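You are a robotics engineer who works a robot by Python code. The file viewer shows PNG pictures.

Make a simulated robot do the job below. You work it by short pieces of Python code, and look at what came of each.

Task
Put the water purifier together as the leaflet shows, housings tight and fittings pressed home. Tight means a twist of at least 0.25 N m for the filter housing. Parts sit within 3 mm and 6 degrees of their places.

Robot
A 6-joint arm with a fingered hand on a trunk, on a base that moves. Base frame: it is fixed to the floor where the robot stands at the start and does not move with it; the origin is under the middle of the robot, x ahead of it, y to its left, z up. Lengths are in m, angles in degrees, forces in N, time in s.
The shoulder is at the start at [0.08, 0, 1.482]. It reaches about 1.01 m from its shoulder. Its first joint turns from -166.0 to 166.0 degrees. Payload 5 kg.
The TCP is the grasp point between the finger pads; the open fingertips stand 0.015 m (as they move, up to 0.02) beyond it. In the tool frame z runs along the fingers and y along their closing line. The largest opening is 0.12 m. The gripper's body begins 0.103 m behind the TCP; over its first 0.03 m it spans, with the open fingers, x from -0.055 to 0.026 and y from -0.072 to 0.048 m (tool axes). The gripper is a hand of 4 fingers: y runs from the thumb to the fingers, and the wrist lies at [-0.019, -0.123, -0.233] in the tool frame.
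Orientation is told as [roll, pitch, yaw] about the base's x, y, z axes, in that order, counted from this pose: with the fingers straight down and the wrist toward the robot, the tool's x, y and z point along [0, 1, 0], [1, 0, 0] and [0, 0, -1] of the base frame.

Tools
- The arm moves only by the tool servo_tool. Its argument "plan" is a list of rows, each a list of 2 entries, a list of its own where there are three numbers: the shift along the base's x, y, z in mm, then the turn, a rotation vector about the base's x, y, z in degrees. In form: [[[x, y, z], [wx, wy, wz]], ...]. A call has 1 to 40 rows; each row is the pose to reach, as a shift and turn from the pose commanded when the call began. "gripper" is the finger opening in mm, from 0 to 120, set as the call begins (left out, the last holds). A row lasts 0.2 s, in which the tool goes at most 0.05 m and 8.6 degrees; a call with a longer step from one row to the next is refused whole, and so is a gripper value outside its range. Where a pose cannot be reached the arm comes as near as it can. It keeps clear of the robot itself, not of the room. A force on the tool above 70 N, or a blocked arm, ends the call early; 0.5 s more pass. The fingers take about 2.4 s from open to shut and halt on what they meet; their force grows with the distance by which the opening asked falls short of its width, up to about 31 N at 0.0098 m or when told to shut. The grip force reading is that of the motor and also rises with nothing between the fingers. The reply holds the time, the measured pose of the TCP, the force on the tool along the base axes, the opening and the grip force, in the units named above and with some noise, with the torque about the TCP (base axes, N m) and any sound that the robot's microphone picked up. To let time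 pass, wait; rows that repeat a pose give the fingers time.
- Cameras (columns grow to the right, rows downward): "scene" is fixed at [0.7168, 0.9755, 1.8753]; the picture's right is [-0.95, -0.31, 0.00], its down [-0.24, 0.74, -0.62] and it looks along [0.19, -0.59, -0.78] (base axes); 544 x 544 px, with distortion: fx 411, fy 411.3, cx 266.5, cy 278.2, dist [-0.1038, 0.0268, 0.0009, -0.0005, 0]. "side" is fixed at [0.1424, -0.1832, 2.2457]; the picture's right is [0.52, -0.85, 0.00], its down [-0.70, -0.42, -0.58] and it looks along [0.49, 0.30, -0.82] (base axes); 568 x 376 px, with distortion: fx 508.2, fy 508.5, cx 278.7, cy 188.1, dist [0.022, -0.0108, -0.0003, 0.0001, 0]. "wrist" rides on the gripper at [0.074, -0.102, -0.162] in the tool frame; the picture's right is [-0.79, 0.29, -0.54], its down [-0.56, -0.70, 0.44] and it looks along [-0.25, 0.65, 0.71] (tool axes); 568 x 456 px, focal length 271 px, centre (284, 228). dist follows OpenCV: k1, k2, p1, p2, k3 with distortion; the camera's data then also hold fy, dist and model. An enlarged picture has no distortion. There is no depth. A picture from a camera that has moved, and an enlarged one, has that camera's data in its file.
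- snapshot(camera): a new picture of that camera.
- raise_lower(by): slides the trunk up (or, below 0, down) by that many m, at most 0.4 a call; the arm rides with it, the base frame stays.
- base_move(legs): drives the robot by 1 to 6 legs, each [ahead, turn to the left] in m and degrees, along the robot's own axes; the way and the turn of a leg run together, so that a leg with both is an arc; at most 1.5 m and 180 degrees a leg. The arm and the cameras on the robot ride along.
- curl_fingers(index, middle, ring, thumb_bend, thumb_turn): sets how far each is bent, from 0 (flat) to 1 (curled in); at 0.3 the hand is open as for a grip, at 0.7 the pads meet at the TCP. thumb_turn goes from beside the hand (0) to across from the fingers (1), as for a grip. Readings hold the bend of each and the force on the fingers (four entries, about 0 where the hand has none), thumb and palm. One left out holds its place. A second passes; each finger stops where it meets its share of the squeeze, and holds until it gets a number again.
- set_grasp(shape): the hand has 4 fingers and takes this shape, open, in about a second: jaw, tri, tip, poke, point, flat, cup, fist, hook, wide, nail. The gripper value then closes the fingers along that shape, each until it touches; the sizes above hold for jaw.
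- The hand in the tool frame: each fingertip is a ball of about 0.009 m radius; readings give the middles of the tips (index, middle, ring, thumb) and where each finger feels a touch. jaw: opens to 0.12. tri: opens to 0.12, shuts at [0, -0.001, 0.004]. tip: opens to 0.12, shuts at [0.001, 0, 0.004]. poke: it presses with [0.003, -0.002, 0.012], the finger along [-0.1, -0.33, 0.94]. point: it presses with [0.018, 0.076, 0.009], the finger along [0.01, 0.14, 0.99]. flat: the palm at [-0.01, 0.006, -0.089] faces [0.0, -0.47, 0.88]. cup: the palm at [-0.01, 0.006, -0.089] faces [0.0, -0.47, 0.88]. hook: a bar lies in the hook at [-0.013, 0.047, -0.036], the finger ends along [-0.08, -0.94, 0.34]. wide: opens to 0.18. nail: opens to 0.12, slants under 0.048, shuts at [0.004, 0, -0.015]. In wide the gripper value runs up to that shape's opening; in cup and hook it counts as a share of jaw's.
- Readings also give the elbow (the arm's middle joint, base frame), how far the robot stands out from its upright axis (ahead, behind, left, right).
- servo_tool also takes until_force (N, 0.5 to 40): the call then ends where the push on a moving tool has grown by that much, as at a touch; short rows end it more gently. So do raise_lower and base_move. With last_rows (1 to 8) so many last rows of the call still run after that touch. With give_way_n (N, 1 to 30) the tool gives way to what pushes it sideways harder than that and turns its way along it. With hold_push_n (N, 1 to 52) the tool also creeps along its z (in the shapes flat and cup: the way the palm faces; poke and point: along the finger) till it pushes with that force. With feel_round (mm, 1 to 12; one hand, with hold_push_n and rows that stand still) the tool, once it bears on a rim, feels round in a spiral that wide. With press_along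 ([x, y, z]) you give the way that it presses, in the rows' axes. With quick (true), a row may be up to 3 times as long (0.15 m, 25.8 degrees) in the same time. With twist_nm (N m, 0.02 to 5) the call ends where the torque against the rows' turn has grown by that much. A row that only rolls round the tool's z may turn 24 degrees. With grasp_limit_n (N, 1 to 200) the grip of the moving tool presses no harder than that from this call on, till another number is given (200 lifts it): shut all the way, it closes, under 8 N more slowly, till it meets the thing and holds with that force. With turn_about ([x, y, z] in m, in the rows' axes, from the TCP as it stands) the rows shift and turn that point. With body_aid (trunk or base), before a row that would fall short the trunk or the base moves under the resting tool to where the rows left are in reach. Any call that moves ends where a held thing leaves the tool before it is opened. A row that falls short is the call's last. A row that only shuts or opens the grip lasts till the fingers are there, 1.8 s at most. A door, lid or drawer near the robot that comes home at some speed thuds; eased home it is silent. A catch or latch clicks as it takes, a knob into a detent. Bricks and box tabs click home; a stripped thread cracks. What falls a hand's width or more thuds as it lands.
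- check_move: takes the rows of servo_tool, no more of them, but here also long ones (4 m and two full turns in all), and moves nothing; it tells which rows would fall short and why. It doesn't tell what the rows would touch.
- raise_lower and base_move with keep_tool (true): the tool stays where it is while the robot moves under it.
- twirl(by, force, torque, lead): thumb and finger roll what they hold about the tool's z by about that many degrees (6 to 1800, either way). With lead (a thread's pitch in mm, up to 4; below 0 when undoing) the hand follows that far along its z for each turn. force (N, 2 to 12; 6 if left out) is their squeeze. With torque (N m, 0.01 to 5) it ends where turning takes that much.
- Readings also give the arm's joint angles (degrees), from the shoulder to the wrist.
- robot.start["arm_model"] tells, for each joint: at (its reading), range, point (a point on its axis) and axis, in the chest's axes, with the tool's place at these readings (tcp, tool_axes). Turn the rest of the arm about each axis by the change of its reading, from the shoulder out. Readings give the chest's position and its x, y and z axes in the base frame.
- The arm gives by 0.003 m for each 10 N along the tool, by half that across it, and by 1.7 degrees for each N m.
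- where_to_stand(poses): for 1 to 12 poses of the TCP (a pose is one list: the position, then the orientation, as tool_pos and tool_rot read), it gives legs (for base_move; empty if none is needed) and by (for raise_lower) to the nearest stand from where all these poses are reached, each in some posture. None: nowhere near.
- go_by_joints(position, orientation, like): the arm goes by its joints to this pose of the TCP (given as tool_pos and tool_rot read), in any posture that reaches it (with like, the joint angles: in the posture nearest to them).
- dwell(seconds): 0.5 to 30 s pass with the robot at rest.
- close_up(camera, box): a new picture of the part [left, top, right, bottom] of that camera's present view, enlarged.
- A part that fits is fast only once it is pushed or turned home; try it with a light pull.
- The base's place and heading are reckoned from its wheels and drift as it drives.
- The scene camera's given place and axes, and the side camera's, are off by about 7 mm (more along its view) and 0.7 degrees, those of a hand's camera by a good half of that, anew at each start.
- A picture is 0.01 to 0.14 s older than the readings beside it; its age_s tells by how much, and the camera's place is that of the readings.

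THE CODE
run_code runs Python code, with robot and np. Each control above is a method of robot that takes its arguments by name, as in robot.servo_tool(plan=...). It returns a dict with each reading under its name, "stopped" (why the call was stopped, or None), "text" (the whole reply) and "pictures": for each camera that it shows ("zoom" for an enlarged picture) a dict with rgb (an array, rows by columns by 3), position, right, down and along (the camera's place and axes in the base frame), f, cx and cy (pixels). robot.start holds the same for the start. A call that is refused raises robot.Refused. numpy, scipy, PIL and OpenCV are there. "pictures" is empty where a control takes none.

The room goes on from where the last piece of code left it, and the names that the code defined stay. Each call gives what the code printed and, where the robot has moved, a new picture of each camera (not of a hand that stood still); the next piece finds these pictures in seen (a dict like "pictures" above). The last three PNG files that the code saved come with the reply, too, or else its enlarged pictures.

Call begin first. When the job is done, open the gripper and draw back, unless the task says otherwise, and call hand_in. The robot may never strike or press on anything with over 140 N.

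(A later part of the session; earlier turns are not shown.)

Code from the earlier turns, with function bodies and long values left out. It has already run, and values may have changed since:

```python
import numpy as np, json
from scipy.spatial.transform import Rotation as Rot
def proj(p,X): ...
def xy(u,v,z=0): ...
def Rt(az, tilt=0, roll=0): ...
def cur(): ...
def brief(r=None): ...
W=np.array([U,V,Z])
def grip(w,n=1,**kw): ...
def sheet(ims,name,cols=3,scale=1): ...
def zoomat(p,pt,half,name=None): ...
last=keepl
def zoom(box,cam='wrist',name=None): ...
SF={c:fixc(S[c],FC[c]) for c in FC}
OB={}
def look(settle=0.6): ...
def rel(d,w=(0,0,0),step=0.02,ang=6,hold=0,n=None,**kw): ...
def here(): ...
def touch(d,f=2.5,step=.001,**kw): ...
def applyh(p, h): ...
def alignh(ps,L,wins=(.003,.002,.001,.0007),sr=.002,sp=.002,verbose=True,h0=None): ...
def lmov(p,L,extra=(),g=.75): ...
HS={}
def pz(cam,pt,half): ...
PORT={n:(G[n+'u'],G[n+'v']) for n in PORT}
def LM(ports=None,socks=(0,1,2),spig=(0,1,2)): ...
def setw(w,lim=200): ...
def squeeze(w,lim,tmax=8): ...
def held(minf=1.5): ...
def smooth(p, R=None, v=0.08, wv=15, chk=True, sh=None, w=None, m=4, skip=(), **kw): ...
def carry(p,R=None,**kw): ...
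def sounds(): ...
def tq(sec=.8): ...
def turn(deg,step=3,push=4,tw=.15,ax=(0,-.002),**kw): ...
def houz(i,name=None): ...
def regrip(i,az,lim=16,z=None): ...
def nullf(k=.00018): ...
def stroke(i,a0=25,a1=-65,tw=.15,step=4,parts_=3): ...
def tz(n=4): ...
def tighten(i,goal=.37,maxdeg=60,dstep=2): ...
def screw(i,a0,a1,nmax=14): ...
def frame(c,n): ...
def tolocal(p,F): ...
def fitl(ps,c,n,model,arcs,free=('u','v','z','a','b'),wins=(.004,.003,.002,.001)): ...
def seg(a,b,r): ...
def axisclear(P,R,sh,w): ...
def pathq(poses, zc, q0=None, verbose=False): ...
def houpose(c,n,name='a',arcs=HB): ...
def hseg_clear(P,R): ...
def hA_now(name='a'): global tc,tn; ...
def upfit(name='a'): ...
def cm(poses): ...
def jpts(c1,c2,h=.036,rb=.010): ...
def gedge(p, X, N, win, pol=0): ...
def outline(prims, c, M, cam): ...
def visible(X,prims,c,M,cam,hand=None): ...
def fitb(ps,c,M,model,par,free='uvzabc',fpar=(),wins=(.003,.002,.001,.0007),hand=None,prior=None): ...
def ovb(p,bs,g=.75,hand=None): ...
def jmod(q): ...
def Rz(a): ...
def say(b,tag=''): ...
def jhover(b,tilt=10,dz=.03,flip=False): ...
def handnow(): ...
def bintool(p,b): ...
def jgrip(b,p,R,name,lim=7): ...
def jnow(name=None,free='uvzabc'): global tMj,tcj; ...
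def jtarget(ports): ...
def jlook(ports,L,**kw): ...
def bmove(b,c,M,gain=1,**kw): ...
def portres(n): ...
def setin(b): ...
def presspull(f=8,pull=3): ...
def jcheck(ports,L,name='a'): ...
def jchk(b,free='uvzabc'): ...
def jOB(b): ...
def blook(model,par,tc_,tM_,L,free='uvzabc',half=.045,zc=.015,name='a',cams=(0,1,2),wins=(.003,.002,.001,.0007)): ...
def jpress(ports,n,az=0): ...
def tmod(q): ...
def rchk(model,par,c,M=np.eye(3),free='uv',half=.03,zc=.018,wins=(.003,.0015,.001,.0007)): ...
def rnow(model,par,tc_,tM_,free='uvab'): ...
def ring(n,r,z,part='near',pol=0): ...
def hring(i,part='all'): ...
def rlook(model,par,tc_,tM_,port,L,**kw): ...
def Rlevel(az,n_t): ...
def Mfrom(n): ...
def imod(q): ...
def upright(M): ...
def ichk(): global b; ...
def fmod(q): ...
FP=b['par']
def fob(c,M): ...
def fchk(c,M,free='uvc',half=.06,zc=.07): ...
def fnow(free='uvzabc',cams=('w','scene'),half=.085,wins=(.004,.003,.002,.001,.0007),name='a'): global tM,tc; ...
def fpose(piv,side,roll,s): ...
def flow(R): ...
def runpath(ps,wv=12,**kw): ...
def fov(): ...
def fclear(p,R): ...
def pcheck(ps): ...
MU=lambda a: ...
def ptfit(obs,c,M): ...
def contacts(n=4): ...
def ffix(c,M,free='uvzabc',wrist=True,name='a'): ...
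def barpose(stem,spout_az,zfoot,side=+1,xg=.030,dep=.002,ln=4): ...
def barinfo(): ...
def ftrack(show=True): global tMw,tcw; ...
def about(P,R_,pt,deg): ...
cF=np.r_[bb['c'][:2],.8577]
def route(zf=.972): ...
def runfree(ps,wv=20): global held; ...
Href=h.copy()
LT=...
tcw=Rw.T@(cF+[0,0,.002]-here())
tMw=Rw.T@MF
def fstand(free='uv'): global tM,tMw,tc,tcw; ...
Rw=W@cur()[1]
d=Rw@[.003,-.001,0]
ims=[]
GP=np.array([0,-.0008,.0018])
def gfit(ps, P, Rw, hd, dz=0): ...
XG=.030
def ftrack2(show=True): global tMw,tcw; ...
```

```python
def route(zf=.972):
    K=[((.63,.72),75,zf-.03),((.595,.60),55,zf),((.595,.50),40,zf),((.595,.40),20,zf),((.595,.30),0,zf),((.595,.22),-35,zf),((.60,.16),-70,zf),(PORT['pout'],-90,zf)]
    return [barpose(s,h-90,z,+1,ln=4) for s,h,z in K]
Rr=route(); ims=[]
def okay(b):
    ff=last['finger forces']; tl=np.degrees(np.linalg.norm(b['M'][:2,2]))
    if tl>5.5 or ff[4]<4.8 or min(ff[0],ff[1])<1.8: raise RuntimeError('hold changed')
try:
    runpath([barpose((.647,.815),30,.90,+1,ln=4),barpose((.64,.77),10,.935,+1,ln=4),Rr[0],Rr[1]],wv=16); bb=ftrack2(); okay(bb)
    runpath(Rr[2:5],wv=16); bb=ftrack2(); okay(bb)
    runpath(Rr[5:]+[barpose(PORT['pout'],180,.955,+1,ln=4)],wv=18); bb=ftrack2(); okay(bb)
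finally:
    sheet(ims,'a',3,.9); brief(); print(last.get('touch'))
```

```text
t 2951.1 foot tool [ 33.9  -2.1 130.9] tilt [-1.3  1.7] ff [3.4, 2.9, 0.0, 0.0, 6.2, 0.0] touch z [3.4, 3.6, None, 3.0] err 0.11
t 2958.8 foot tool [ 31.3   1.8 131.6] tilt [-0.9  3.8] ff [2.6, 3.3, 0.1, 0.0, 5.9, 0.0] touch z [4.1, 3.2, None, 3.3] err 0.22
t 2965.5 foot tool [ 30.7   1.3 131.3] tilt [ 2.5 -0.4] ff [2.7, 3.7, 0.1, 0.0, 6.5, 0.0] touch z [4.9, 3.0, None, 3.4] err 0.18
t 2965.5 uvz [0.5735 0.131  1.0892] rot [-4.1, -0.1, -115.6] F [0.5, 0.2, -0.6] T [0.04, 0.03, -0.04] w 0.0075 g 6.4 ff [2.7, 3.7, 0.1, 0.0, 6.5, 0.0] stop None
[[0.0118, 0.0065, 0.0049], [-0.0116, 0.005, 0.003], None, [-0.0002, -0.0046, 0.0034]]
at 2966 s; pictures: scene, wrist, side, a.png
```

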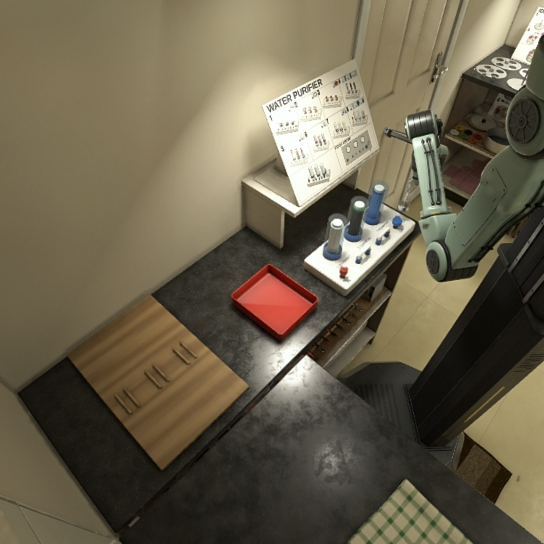

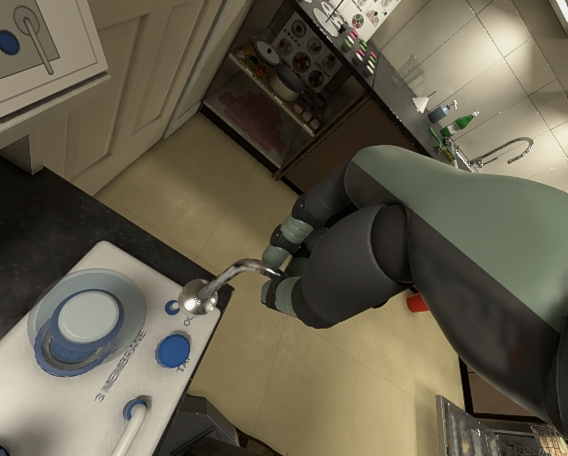

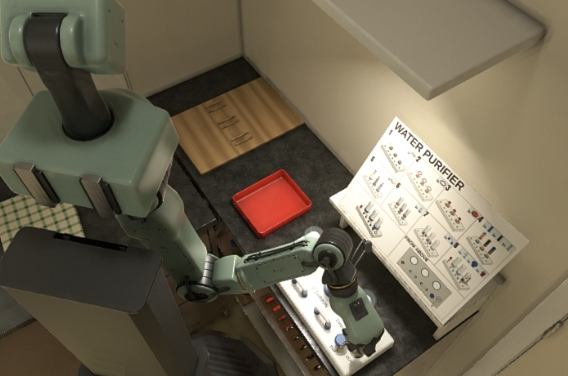

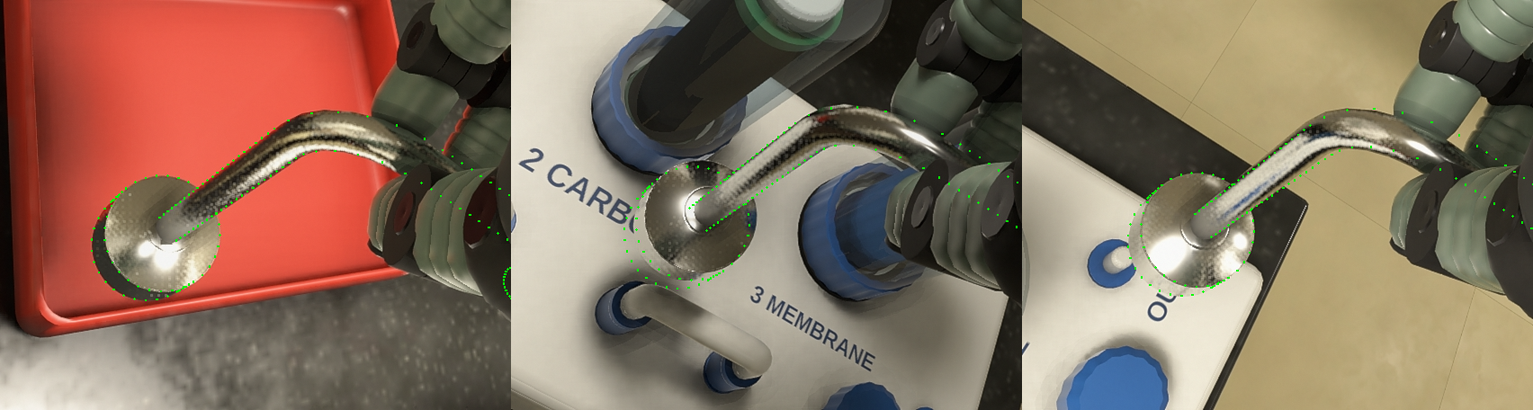

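```python
C0=np.array([.63,.3,.91])
def hP(P,h): return C0+Rot.from_rotvec(h[3:6]).as_matrix()@(P-C0)+h[:3]
def fmeas(name='a',show=True):
    global tcw,tMw
    p=look(); hd=handnow(); Rw=W@p['R']
    z0=applyh(zoom([120,250,290,386]),Href); h=alignh([z0],LT,verbose=False); z=applyh(z0,h); P=hP(hP(p['P'],Href),h)
    c0=P+Rw@tcw; zs=pz('scene',c0+[-.02,0,.05],.075)
    bw=gfit([z],P,Rw,hd)
    b=fitb([z,zs],bw['c'],bw['M'],fmod,FP,'uvzabc',hand=hd,wins=(.003,.002,.001,.0007)); b['P']=P; b['Rw']=Rw; b['ps']=[z,zs]
    tcw,tMw=setin(bw)
    for n,x in (('wrist',bw),('both ',b)): print(n,'off',((x['c'][:2]-PORT['pout'])*1000).round(2),'z',x['c'][2].round(4),'tilt',np.degrees(x['M'][:2,2]).round(1),'yaw',round(np.degrees(np.arctan2(x['M'][1,0],x['M'][0,0]))%360,1),'err',round(x['err'],2))
    print('   t',last['clock'],'h',(h[:3]*1000).round(1),'F',last['mean force'],'ff',last['finger forces'],'TCP',here().round(4))
    if show:
        im=[]
        for q in (z,zs):
            q2=dict(q); q2['rgb']=lmov(q,LT[:1]+LM(['pout'],(),()),[]); im.append(ovb(q2,[b],1,hand=None))
        sheet(im,name,2,1.3)
    bw['P']=P; b['bw']=bw; return b
bb['P']=bb['P']; b_=dict(bb); b_['c']=hP(bb['c'],Href); b_['P']=hP(bb['P'],Href)
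bmove(b_,np.r_[PORT['pout'],.9225],MU(180)@np.eye(3) if False else upright(bb['M']),gain=.8,until_force=2.5); held()
b=fmeas()
```

```text
move [  3.7   5.2 -33.8] [-0.3 -2.  -0. ]
wrist off [0.88 3.58] z 0.9232 tilt [ 0.9 -0.6] yaw 180.4 err 0.11
both  off [0.53 2.48] z 0.9209 tilt [1.7 1.6] yaw 186.5 err 0.18
   t 2968.3 h [-0.3 -0.2  1.7] F [-0.14, 0.18, -0.74] ff [2.8, 3.6, 0.1, 0.1, 6.5, 0.0] TCP [0.5772 0.1364 1.055 ]
at 2968 s; pictures: scene, wrist, side, a.png
```

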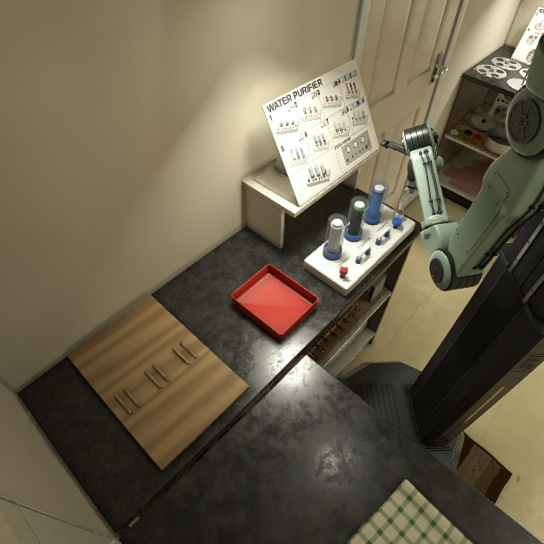

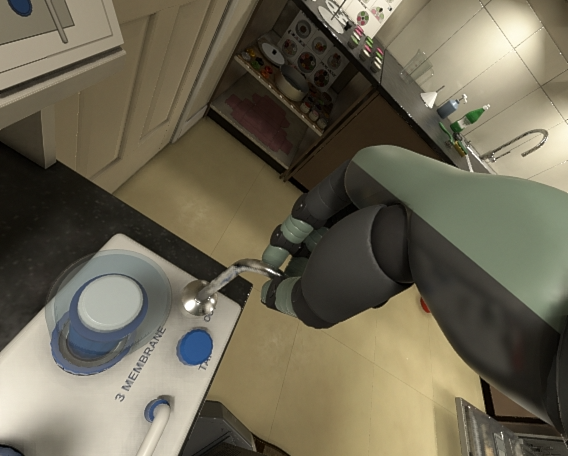

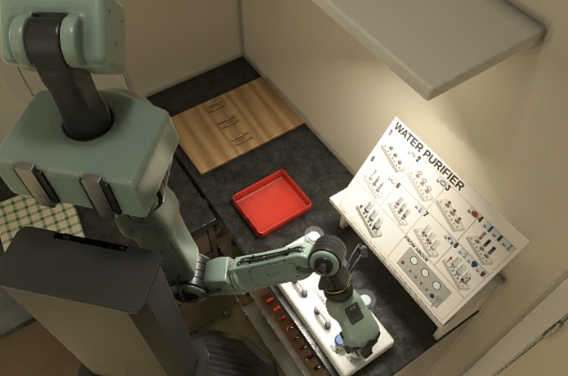

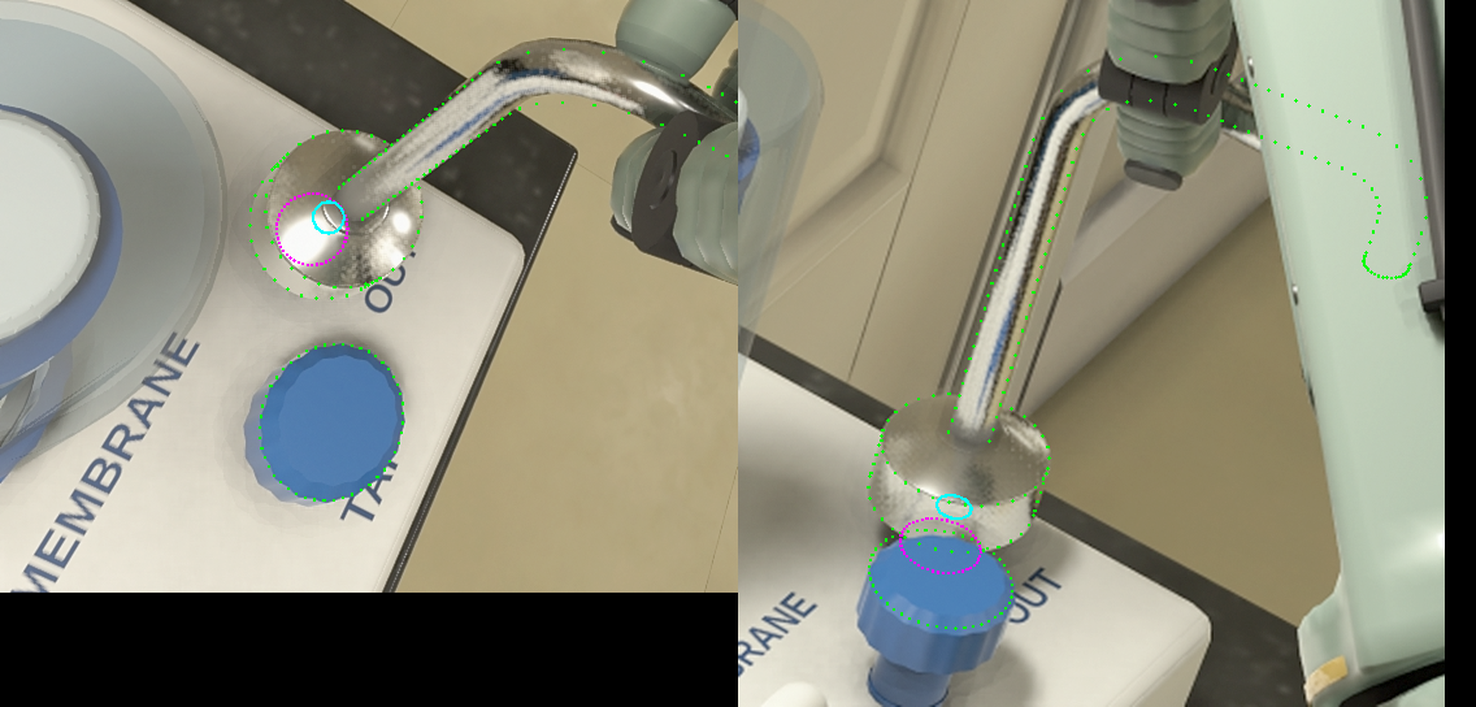

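```python
def sidez(pt,half):
    p=SF['side']; X=xy(*pt); q=proj(p,X)[0]; h=half*p['f']/((X-p['position'])@p['along']); w=h*568/376; y0=min(q[1]-h,376-2*h)
    return applyh(zoom([q[0]-w,y0,q[0]+w,y0+2*h],'side'),HS['side'])
def fmeas(name='a',show=True):
    global tcw,tMw
    p=look(); hd=handnow(); Rw=W@p['R']
    z0=applyh(zoom([120,250,290,386]),Href); h=alignh([z0],LT,verbose=False)
    cam=W@z0['position']; tp=np.r_[PORT['ptap'],.9375]; h2=h.copy(); h2[:3]-=(cam-tp)/(cam-tp)[2]*h[2]; h=h2   # keep the arm's height
    z=applyh(z0,h); P=hP(hP(p['P'],Href),h)
    c0=P+Rw@tcw; zs=pz('scene',c0+[-.02,0,.05],.075); zd=sidez(c0+[-.05,0,.09],.05)
    bw=gfit([z],P,Rw,hd)
    b=fitb([z,zs,zd],bw['c'],bw['M'],fmod,FP,'uvzabc',hand=hd,wins=(.004,.003,.002,.001,.0007)); b['P']=P; b['Rw']=Rw; b['ps']=[z,zs,zd]
    tcw,tMw=setin(bw)
    for n,x in (('wrist',bw),('all  ',b)): print(n,'off',((x['c'][:2]-PORT['pout'])*1000).round(2),'z',x['c'][2].round(4),'tilt',np.degrees(x['M'][:2,2]).round(1),'yaw',round(np.degrees(np.arctan2(x['M'][1,0],x['M'][0,0]))%360,1),'err',round(x['err'],2))
    print('   t',last['clock'],'h',(h[:3]*1000).round(1),'F',last['mean force'],'ff',last['finger forces'],'TCP',here().round(4))
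    if show:
        im=[]
        for q in (z,zs,zd):
            q2=dict(q); q2['rgb']=lmov(q,LT[:1]+LM(['pout'],(),()),[]); im.append(ovb(q2,[b],1,hand=None))
        sheet(im,name,3,.95)
    b['bw']=bw; return b
rel([-.0005,-.0025,-.001]); b=fmeas()
```

```text
wrist off [-0.18  1.09] z 0.921 tilt [ 0.9 -0.5] yaw 180.2 err 0.11
all   off [-0.27  0.5 ] z 0.9194 tilt [ 0.7 -0.4] yaw 178.8 err 0.2
   t 2969.3 h [ 1.1 -0.2  0. ] F [0.18, -0.18, -0.59] ff [2.8, 3.5, 0.0, 0.2, 6.5, 0.1] TCP [0.5778 0.1339 1.0539]
at 2969 s; pictures: scene, wrist, side, a.png
```

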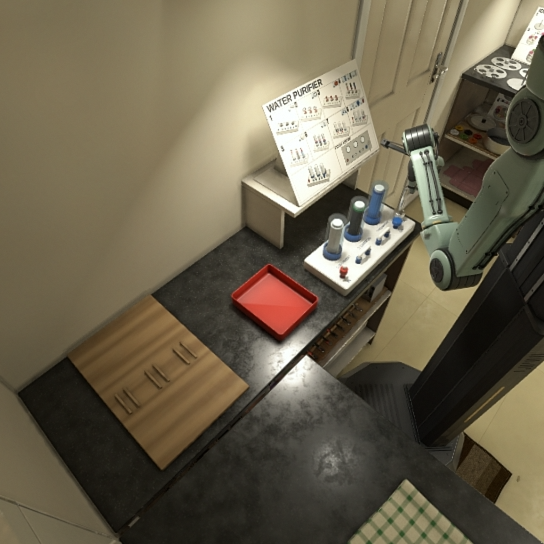

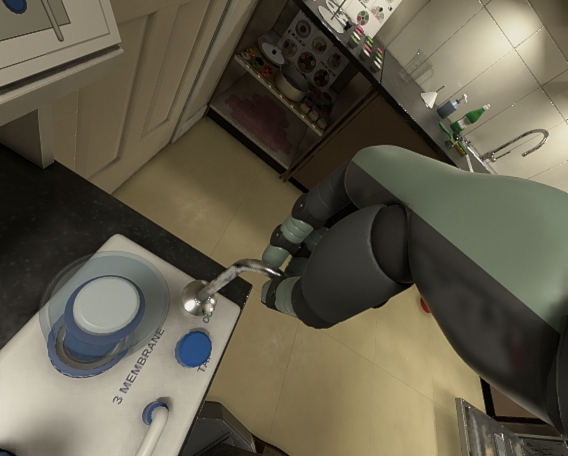

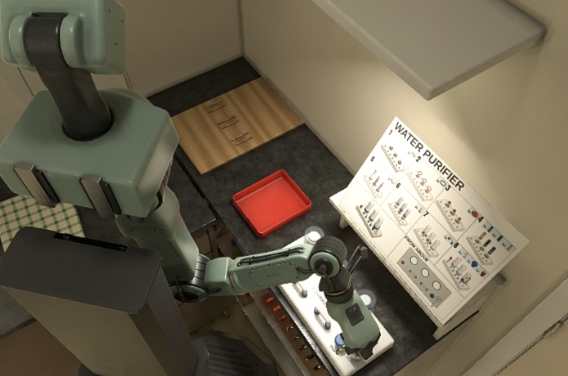

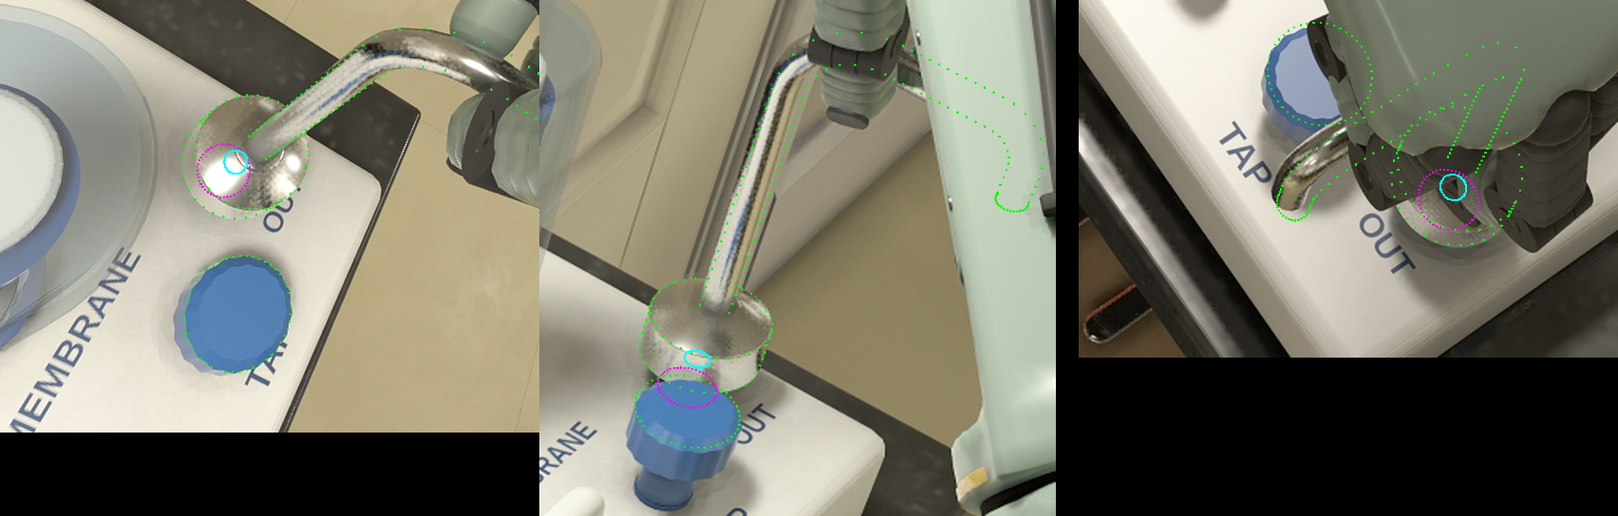

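```python
b['P']=b['P']; bmove(b,np.r_[PORT['pout'],b['c'][2]-.0005],MU(2.5)@b['M']); held()
b=fmeas('b')
off=(b['c'][:2]+b['bw']['c'][:2])/2-PORT['pout']
if np.linalg.norm(off)<.002:
    if np.linalg.norm(off)>.0005: rel([-off[0],-off[1],0])
    touch([0,0,-.008],f=1.4,step=.0008); print(last['stopped'],sounds())
    b=fmeas()
```

```text
move [ 0.2 -1.6 -0.5] [0.  0.  2.5]
wrist off [-0.05  0.19] z 0.9203 tilt [ 1.  -0.8] yaw 182.7 err 0.11
all   off [-0.09 -0.06] z 0.9195 tilt [ 0.9 -1.1] yaw 180.3 err 0.17
   t 2970.6 h [-0.6  0.5  0. ] F [0.32, -0.19, -1.13] ff [2.9, 3.7, 0.0, 0.1, 6.5, 0.0] TCP [0.5772 0.1319 1.0538]
None []
wrist off [0.13 1.11] z 0.9119 tilt [ 0.8 -1.3] yaw 182.5 err 0.13
all   off [0.16 1.07] z 0.9115 tilt [ 0.5 -1.8] yaw 179.6 err 0.17
   t 2973.4 h [-0.8  0.1  0. ] F [-0.31, -0.1, -0.99] ff [3.1, 3.2, 0.1, 0.1, 6.5, 0.1] TCP [0.578  0.1312 1.047 ]
at 2973 s; pictures: scene, wrist, side, b.png, a.png
```

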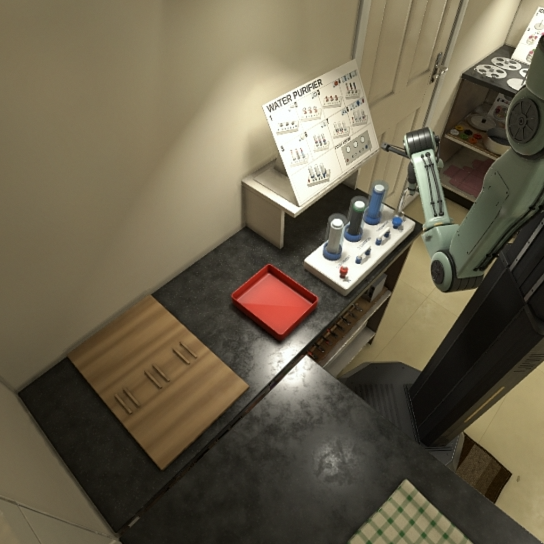

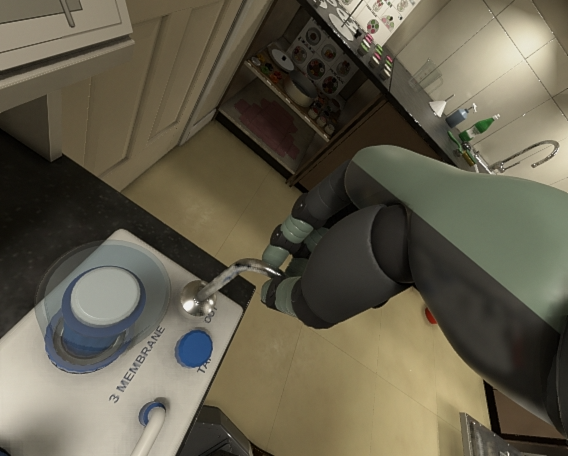

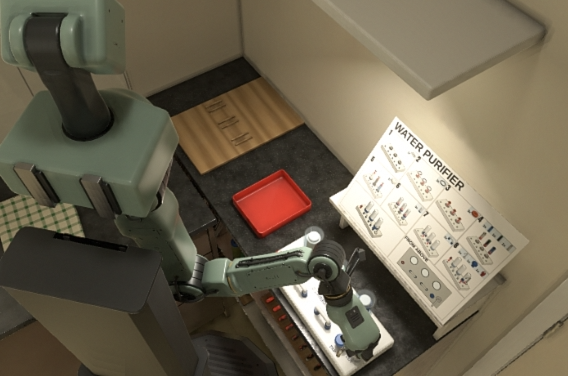

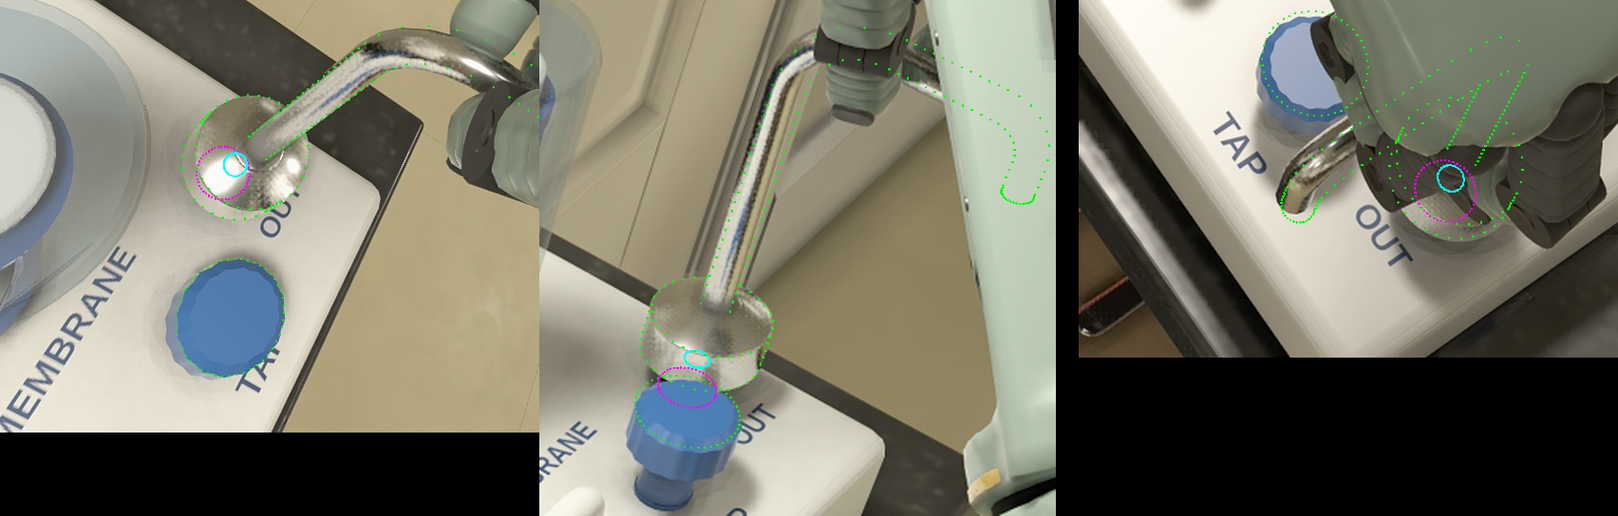

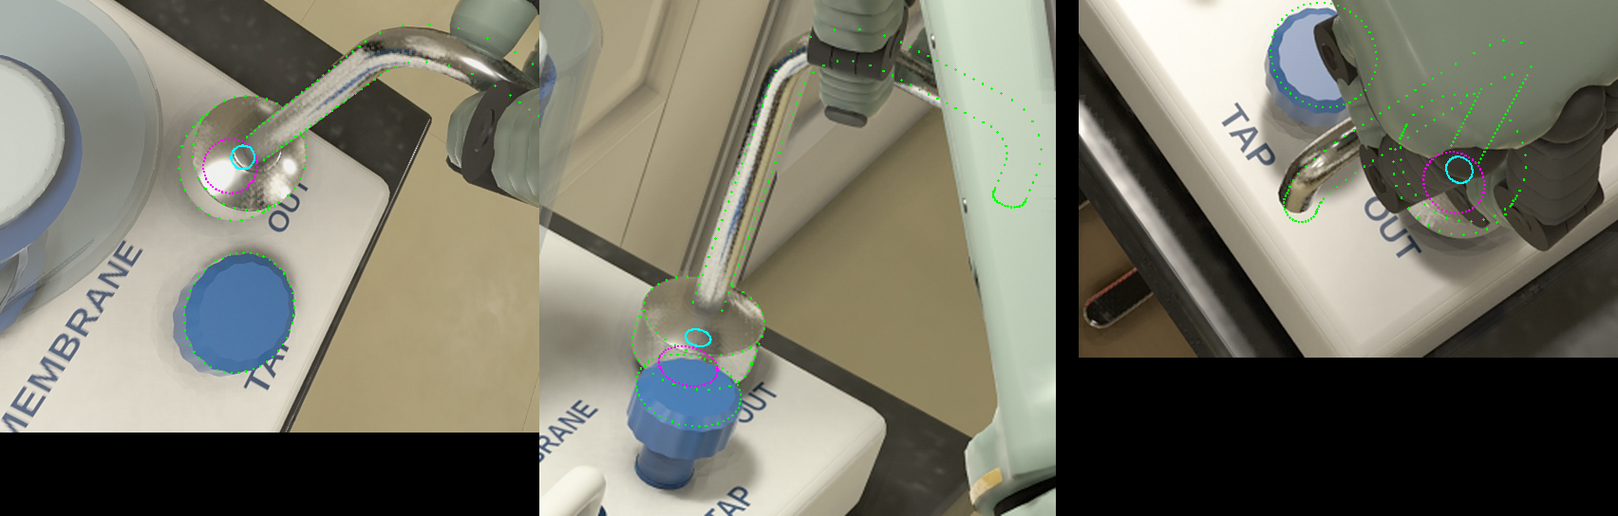

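```python
bmove(b,np.r_[PORT['pout'],b['c'][2]-.002],MU(.8)@upright(b['M']),gain=.8,until_force=2); held(); print(last['stopped'],sounds())
touch([0,0,-.008],f=3,step=.0007); print(last['stopped'],sounds())
b=fmeas(); print(sounds(),last.get('touch'))
```

```text
move [-1.1  1.9 -2.2] [-1.4 -0.4  0.6]
None []
stopped in row 9: the force on the tool changed by as much as was asked; the commanded pose now lies on the row's line, as far along as the tool got []
wrist off [-0.72  0.01] z 0.9058 tilt [0.4 0.2] yaw 183.5 err 0.2
all   off [-0.35 -0.14] z 0.9053 tilt [-0.   0.1] yaw 178.6 err 0.21
   t 2977.1 h [1.4 0.4 0. ] F [0.01, 0.11, 1.0] ff [2.8, 3.5, 0.1, 0.1, 6.2, 0.0] TCP [0.5751 0.1336 1.0412]
[] [[0.0121, 0.0056, 0.0038], [-0.0117, 0.005, 0.0032], None, [0.0003, -0.0041, 0.0023]]
at 2977 s; pictures: scene, wrist, side, a.png
```

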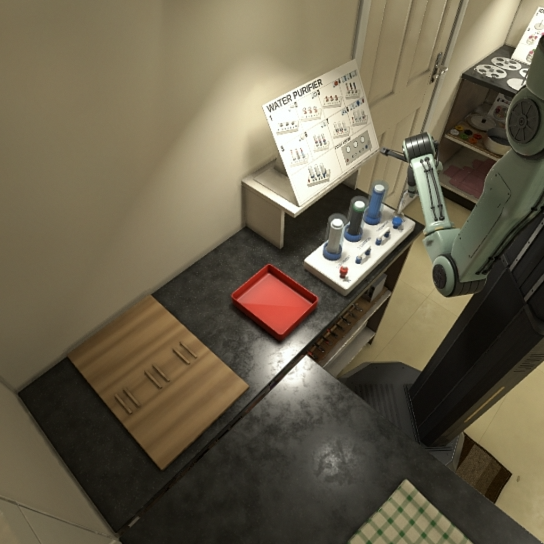

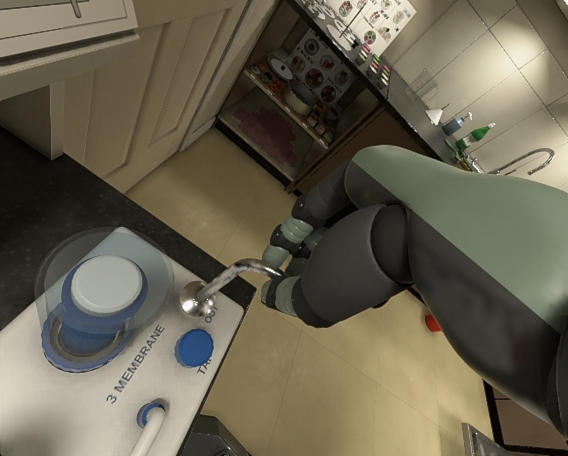

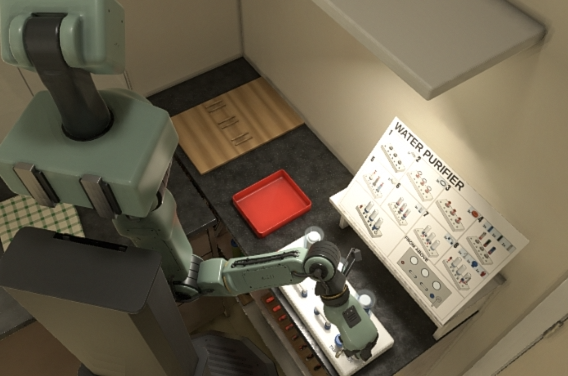

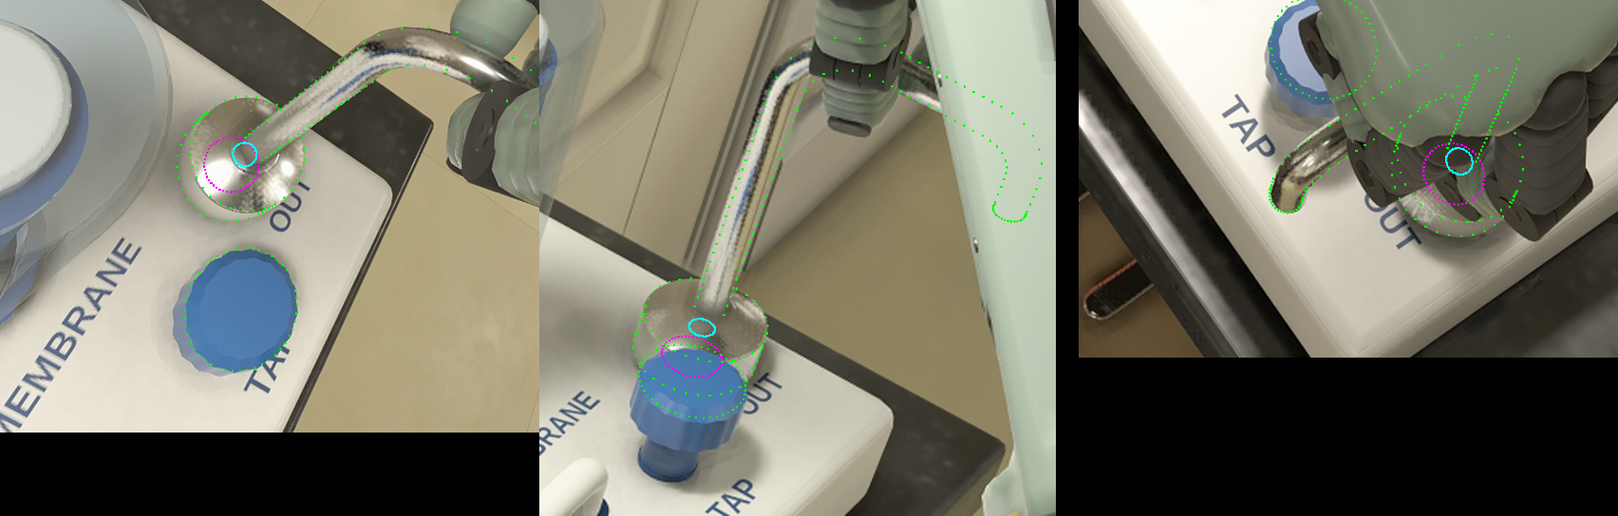

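```python
touch([0,0,-.004],f=4.5,step=.0005); print(last['stopped'],sounds()); brief()
b=fmeas(); print(sounds(),last.get('touch'))
```

```text
None ['heard: snap']
t 2979.2 uvz [0.575  0.1338 1.0361] rot [-1.7, -1.8, -112.5] F [-1.4, -0.8, 1.6] T [-0.01, 0.04, 0.0] w 0.0065 g 6.6 ff [2.9, 2.7, 0.0, 0.1, 4.3, 0.0] stop None
wrist off [-1.11 -2.22] z 0.9009 tilt [1.1 3.4] yaw 183.4 err 0.17
all   off [-1.43 -3.09] z 0.8989 tilt [0.9 2.9] yaw 180.6 err 0.23
   t 2979.8 h [-0.  -0.4  0. ] F [-1.67, -1.02, 0.96] ff [3.0, 2.7, 0.1, 0.0, 4.4, 0.0] TCP [0.575  0.1338 1.036 ]
[] [[0.0136, 0.0065, 0.0018], [-0.0109, 0.0053, 0.0007], None, [0.0004, -0.0033, 0.0006]]
at 2980 s; pictures: scene, wrist, side, a.png
```

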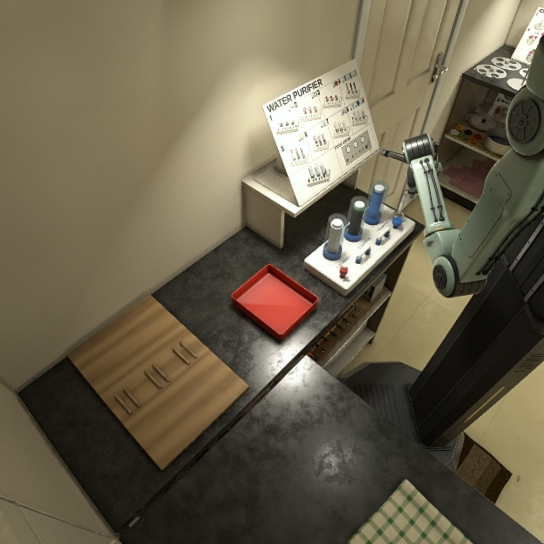

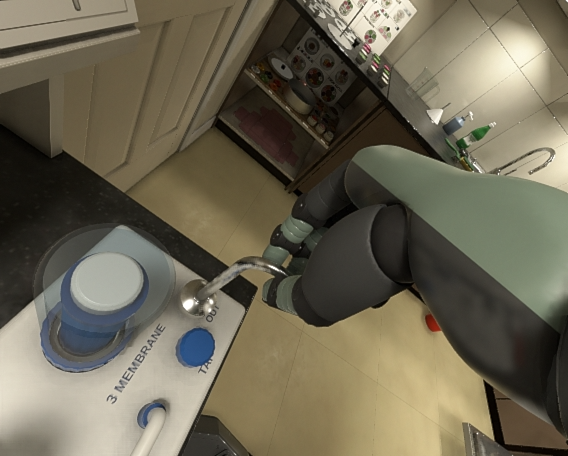

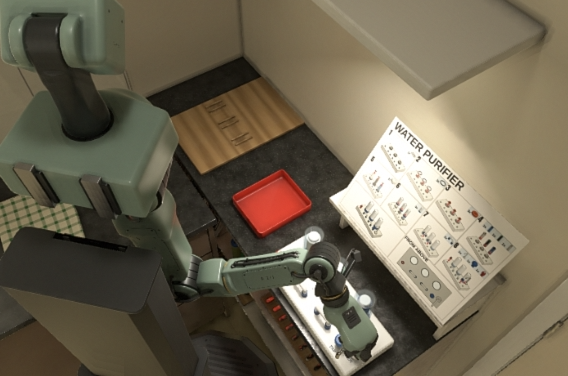

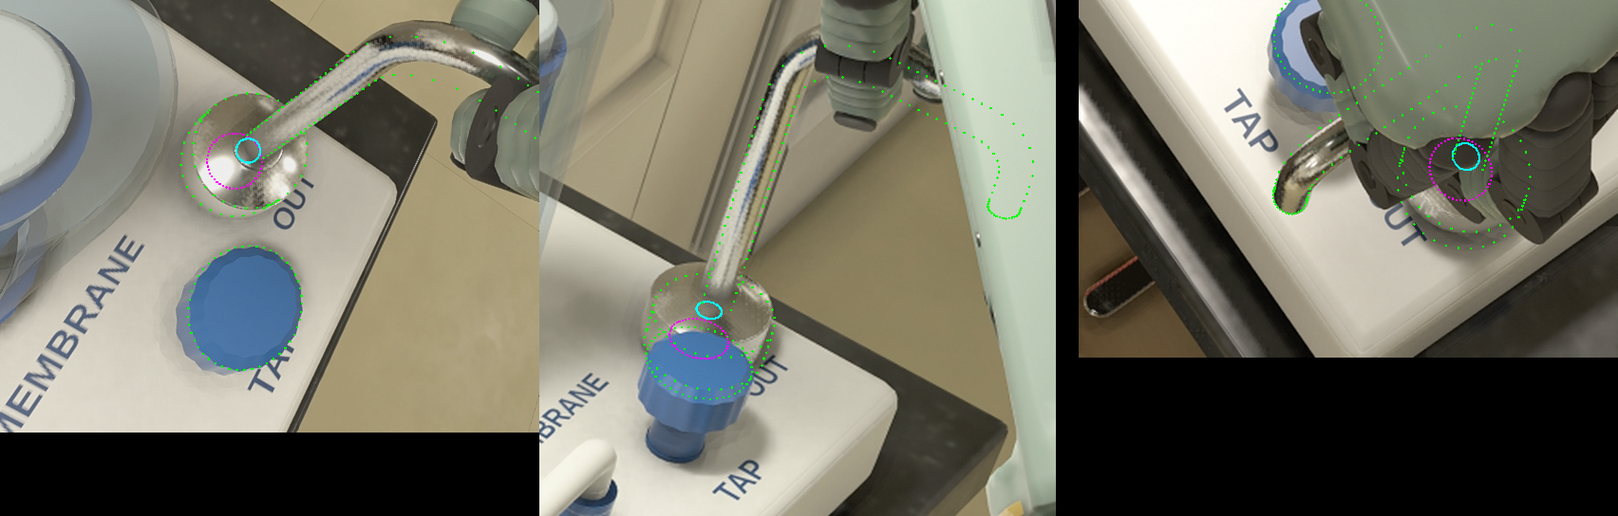

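```python
z0=pz('scene',np.r_[PORT['pout'],.95],.06)
rel([0,0,.003],step=.0007); contacts(1); print(here().round(4))
touch([0,0,.006],f=2.2,step=.0005); print(last['stopped'],sounds()); contacts(1); print(here().round(4),sounds())
z1=pz('scene',np.r_[PORT['pout'],.95],.06)
grip(12,2,grasp_limit_n=3); setw(22); contacts(1); print(sounds())
z2=pz('scene',np.r_[PORT['pout'],.95],.06)
b0=dict(c=np.r_[PORT['pout'],.9052],M=MU(180),par=FP,model=fmod)
sheet([ovb(z,[b0],1,hand=None) for z in (z0,z1,z2)],'a',3,.95)
```

```text
F [-2.84 -0.3  -4.65] w 0.0062 ff [3.  3.4 0.  0.1 4.8 0. ] tips [[10.6, 13.4, 5.3], [-12.1, 12.1, 4.9], [1.5, -11.0, 2.6]] touch [[13.0, 7.4, 2.8], [-12.0, 5.0, 2.0], [-0.3, -2.9, 0.9]]
[0.5758 0.1343 1.0367]
stopped in row 3: the force on the tool changed by as much as was asked; the commanded pose now lies on the row's line, as far along as the tool got []
F [-1.32 -0.11 -2.16] w 0.0058 ff [2.8 3.4 0.1 0.  4.8 0.1] tips [[10.6, 13.4, 5.3], [-12.1, 12.1, 4.9], [1.5, -11.0, 2.6]] touch [[13.1, 7.1, 3.1], [-11.8, 5.5, 1.9], [0.1, -3.7, 1.4]]
[0.5746 0.1334 1.0365] []
F [-0.32  0.18 -0.38] w 0.0207 ff [0.1 0.  0.  0.  0.  0. ] tips [[10.5, 20.2, 3.9], [-10.5, 20.1, 4.6], [0.4, -20.9, 3.8]] touch None
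[]
at 2986 s; pictures: scene, wrist, side, a.png
```

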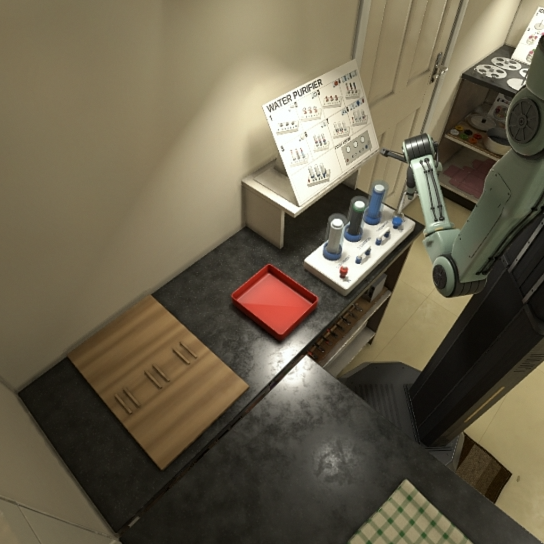

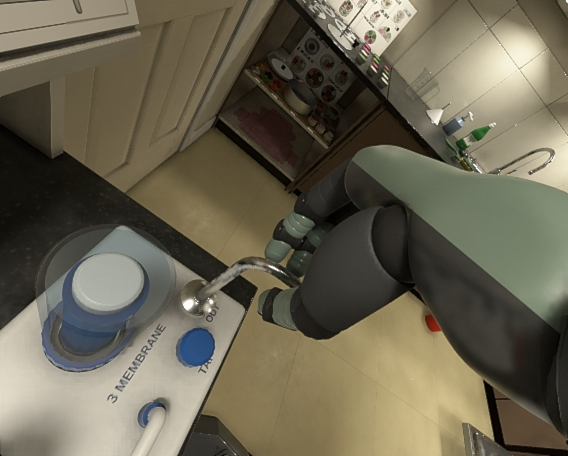

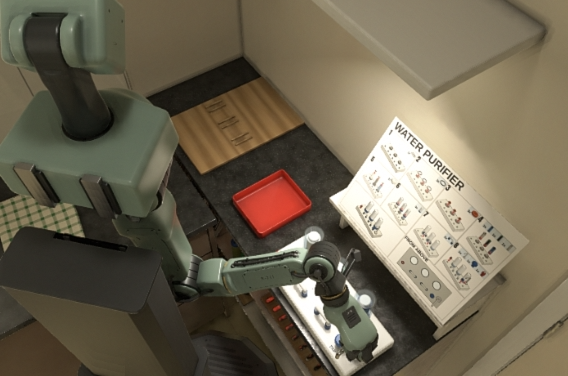

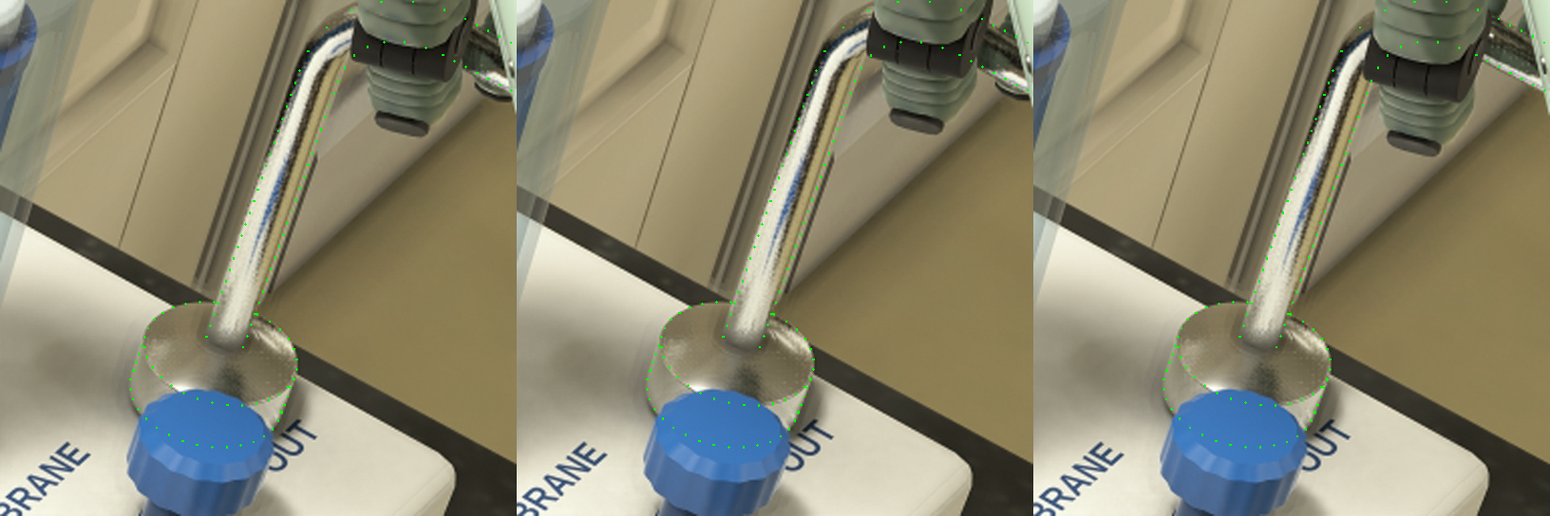

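```python
OB['FAU']=fob(np.r_[PORT['pout'],.9052],MU(180))
rel([0,0,.05],step=.005,until_force=2); brief()
smooth([.58,.16,1.11],Rt(-70),v=.05,wv=20,sh='tri',w=22,m=10)
p=look(); zW1=zoom([60,200,330,417]); hW1=handnow()
runfree([(np.array([.59,.22,1.11]),Rt(-35)),(np.array([.595,.28,1.11]),Rt(0))]); 
p=look(); zW2=zoom([150,200,470,456]); hW2=handnow()
runfree([(np.array([.605,.376,1.11]),Rt(20)),(np.array([.612,.48,1.11]),Rt(40)),(np.array([.62,.585,1.11]),Rt(55)),(np.array([.64,.75,1.11]),Rt(60))])
smooth([.50,.95,1.10],Rt(70),v=.08,sh='tri',w=22,m=10); brief()
ims=[pz('scene',[.62,.30,.95],.21)['rgb'],sidez(np.array([.62,.30,.95]),.18)['rgb']]; sheet(ims,'a',2,1.4)
```

```text
t 2988.2 uvz [0.5738 0.1331 1.0876] rot [-1.6, -1.9, -112.4] F [0.4, 0.0, 0.1] T [0.03, 0.02, -0.01] w 0.0207 g 0.1 ff [0.1, 0.1, 0.1, 0.0, 0.0, 0.0] stop None
t 3007.8 uvz [0.4994 0.9495 1.1017] rot [0.1, 0.1, 44.2] F [-0.1, -0.4, 0.0] T [-0.01, -0.01, 0.02] w 0.0207 g 0.2 ff [0.1, 0.0, 0.1, 0.1, 0.1, 0.0] stop None
at 3008 s; pictures: scene, wrist, side, a.png
```

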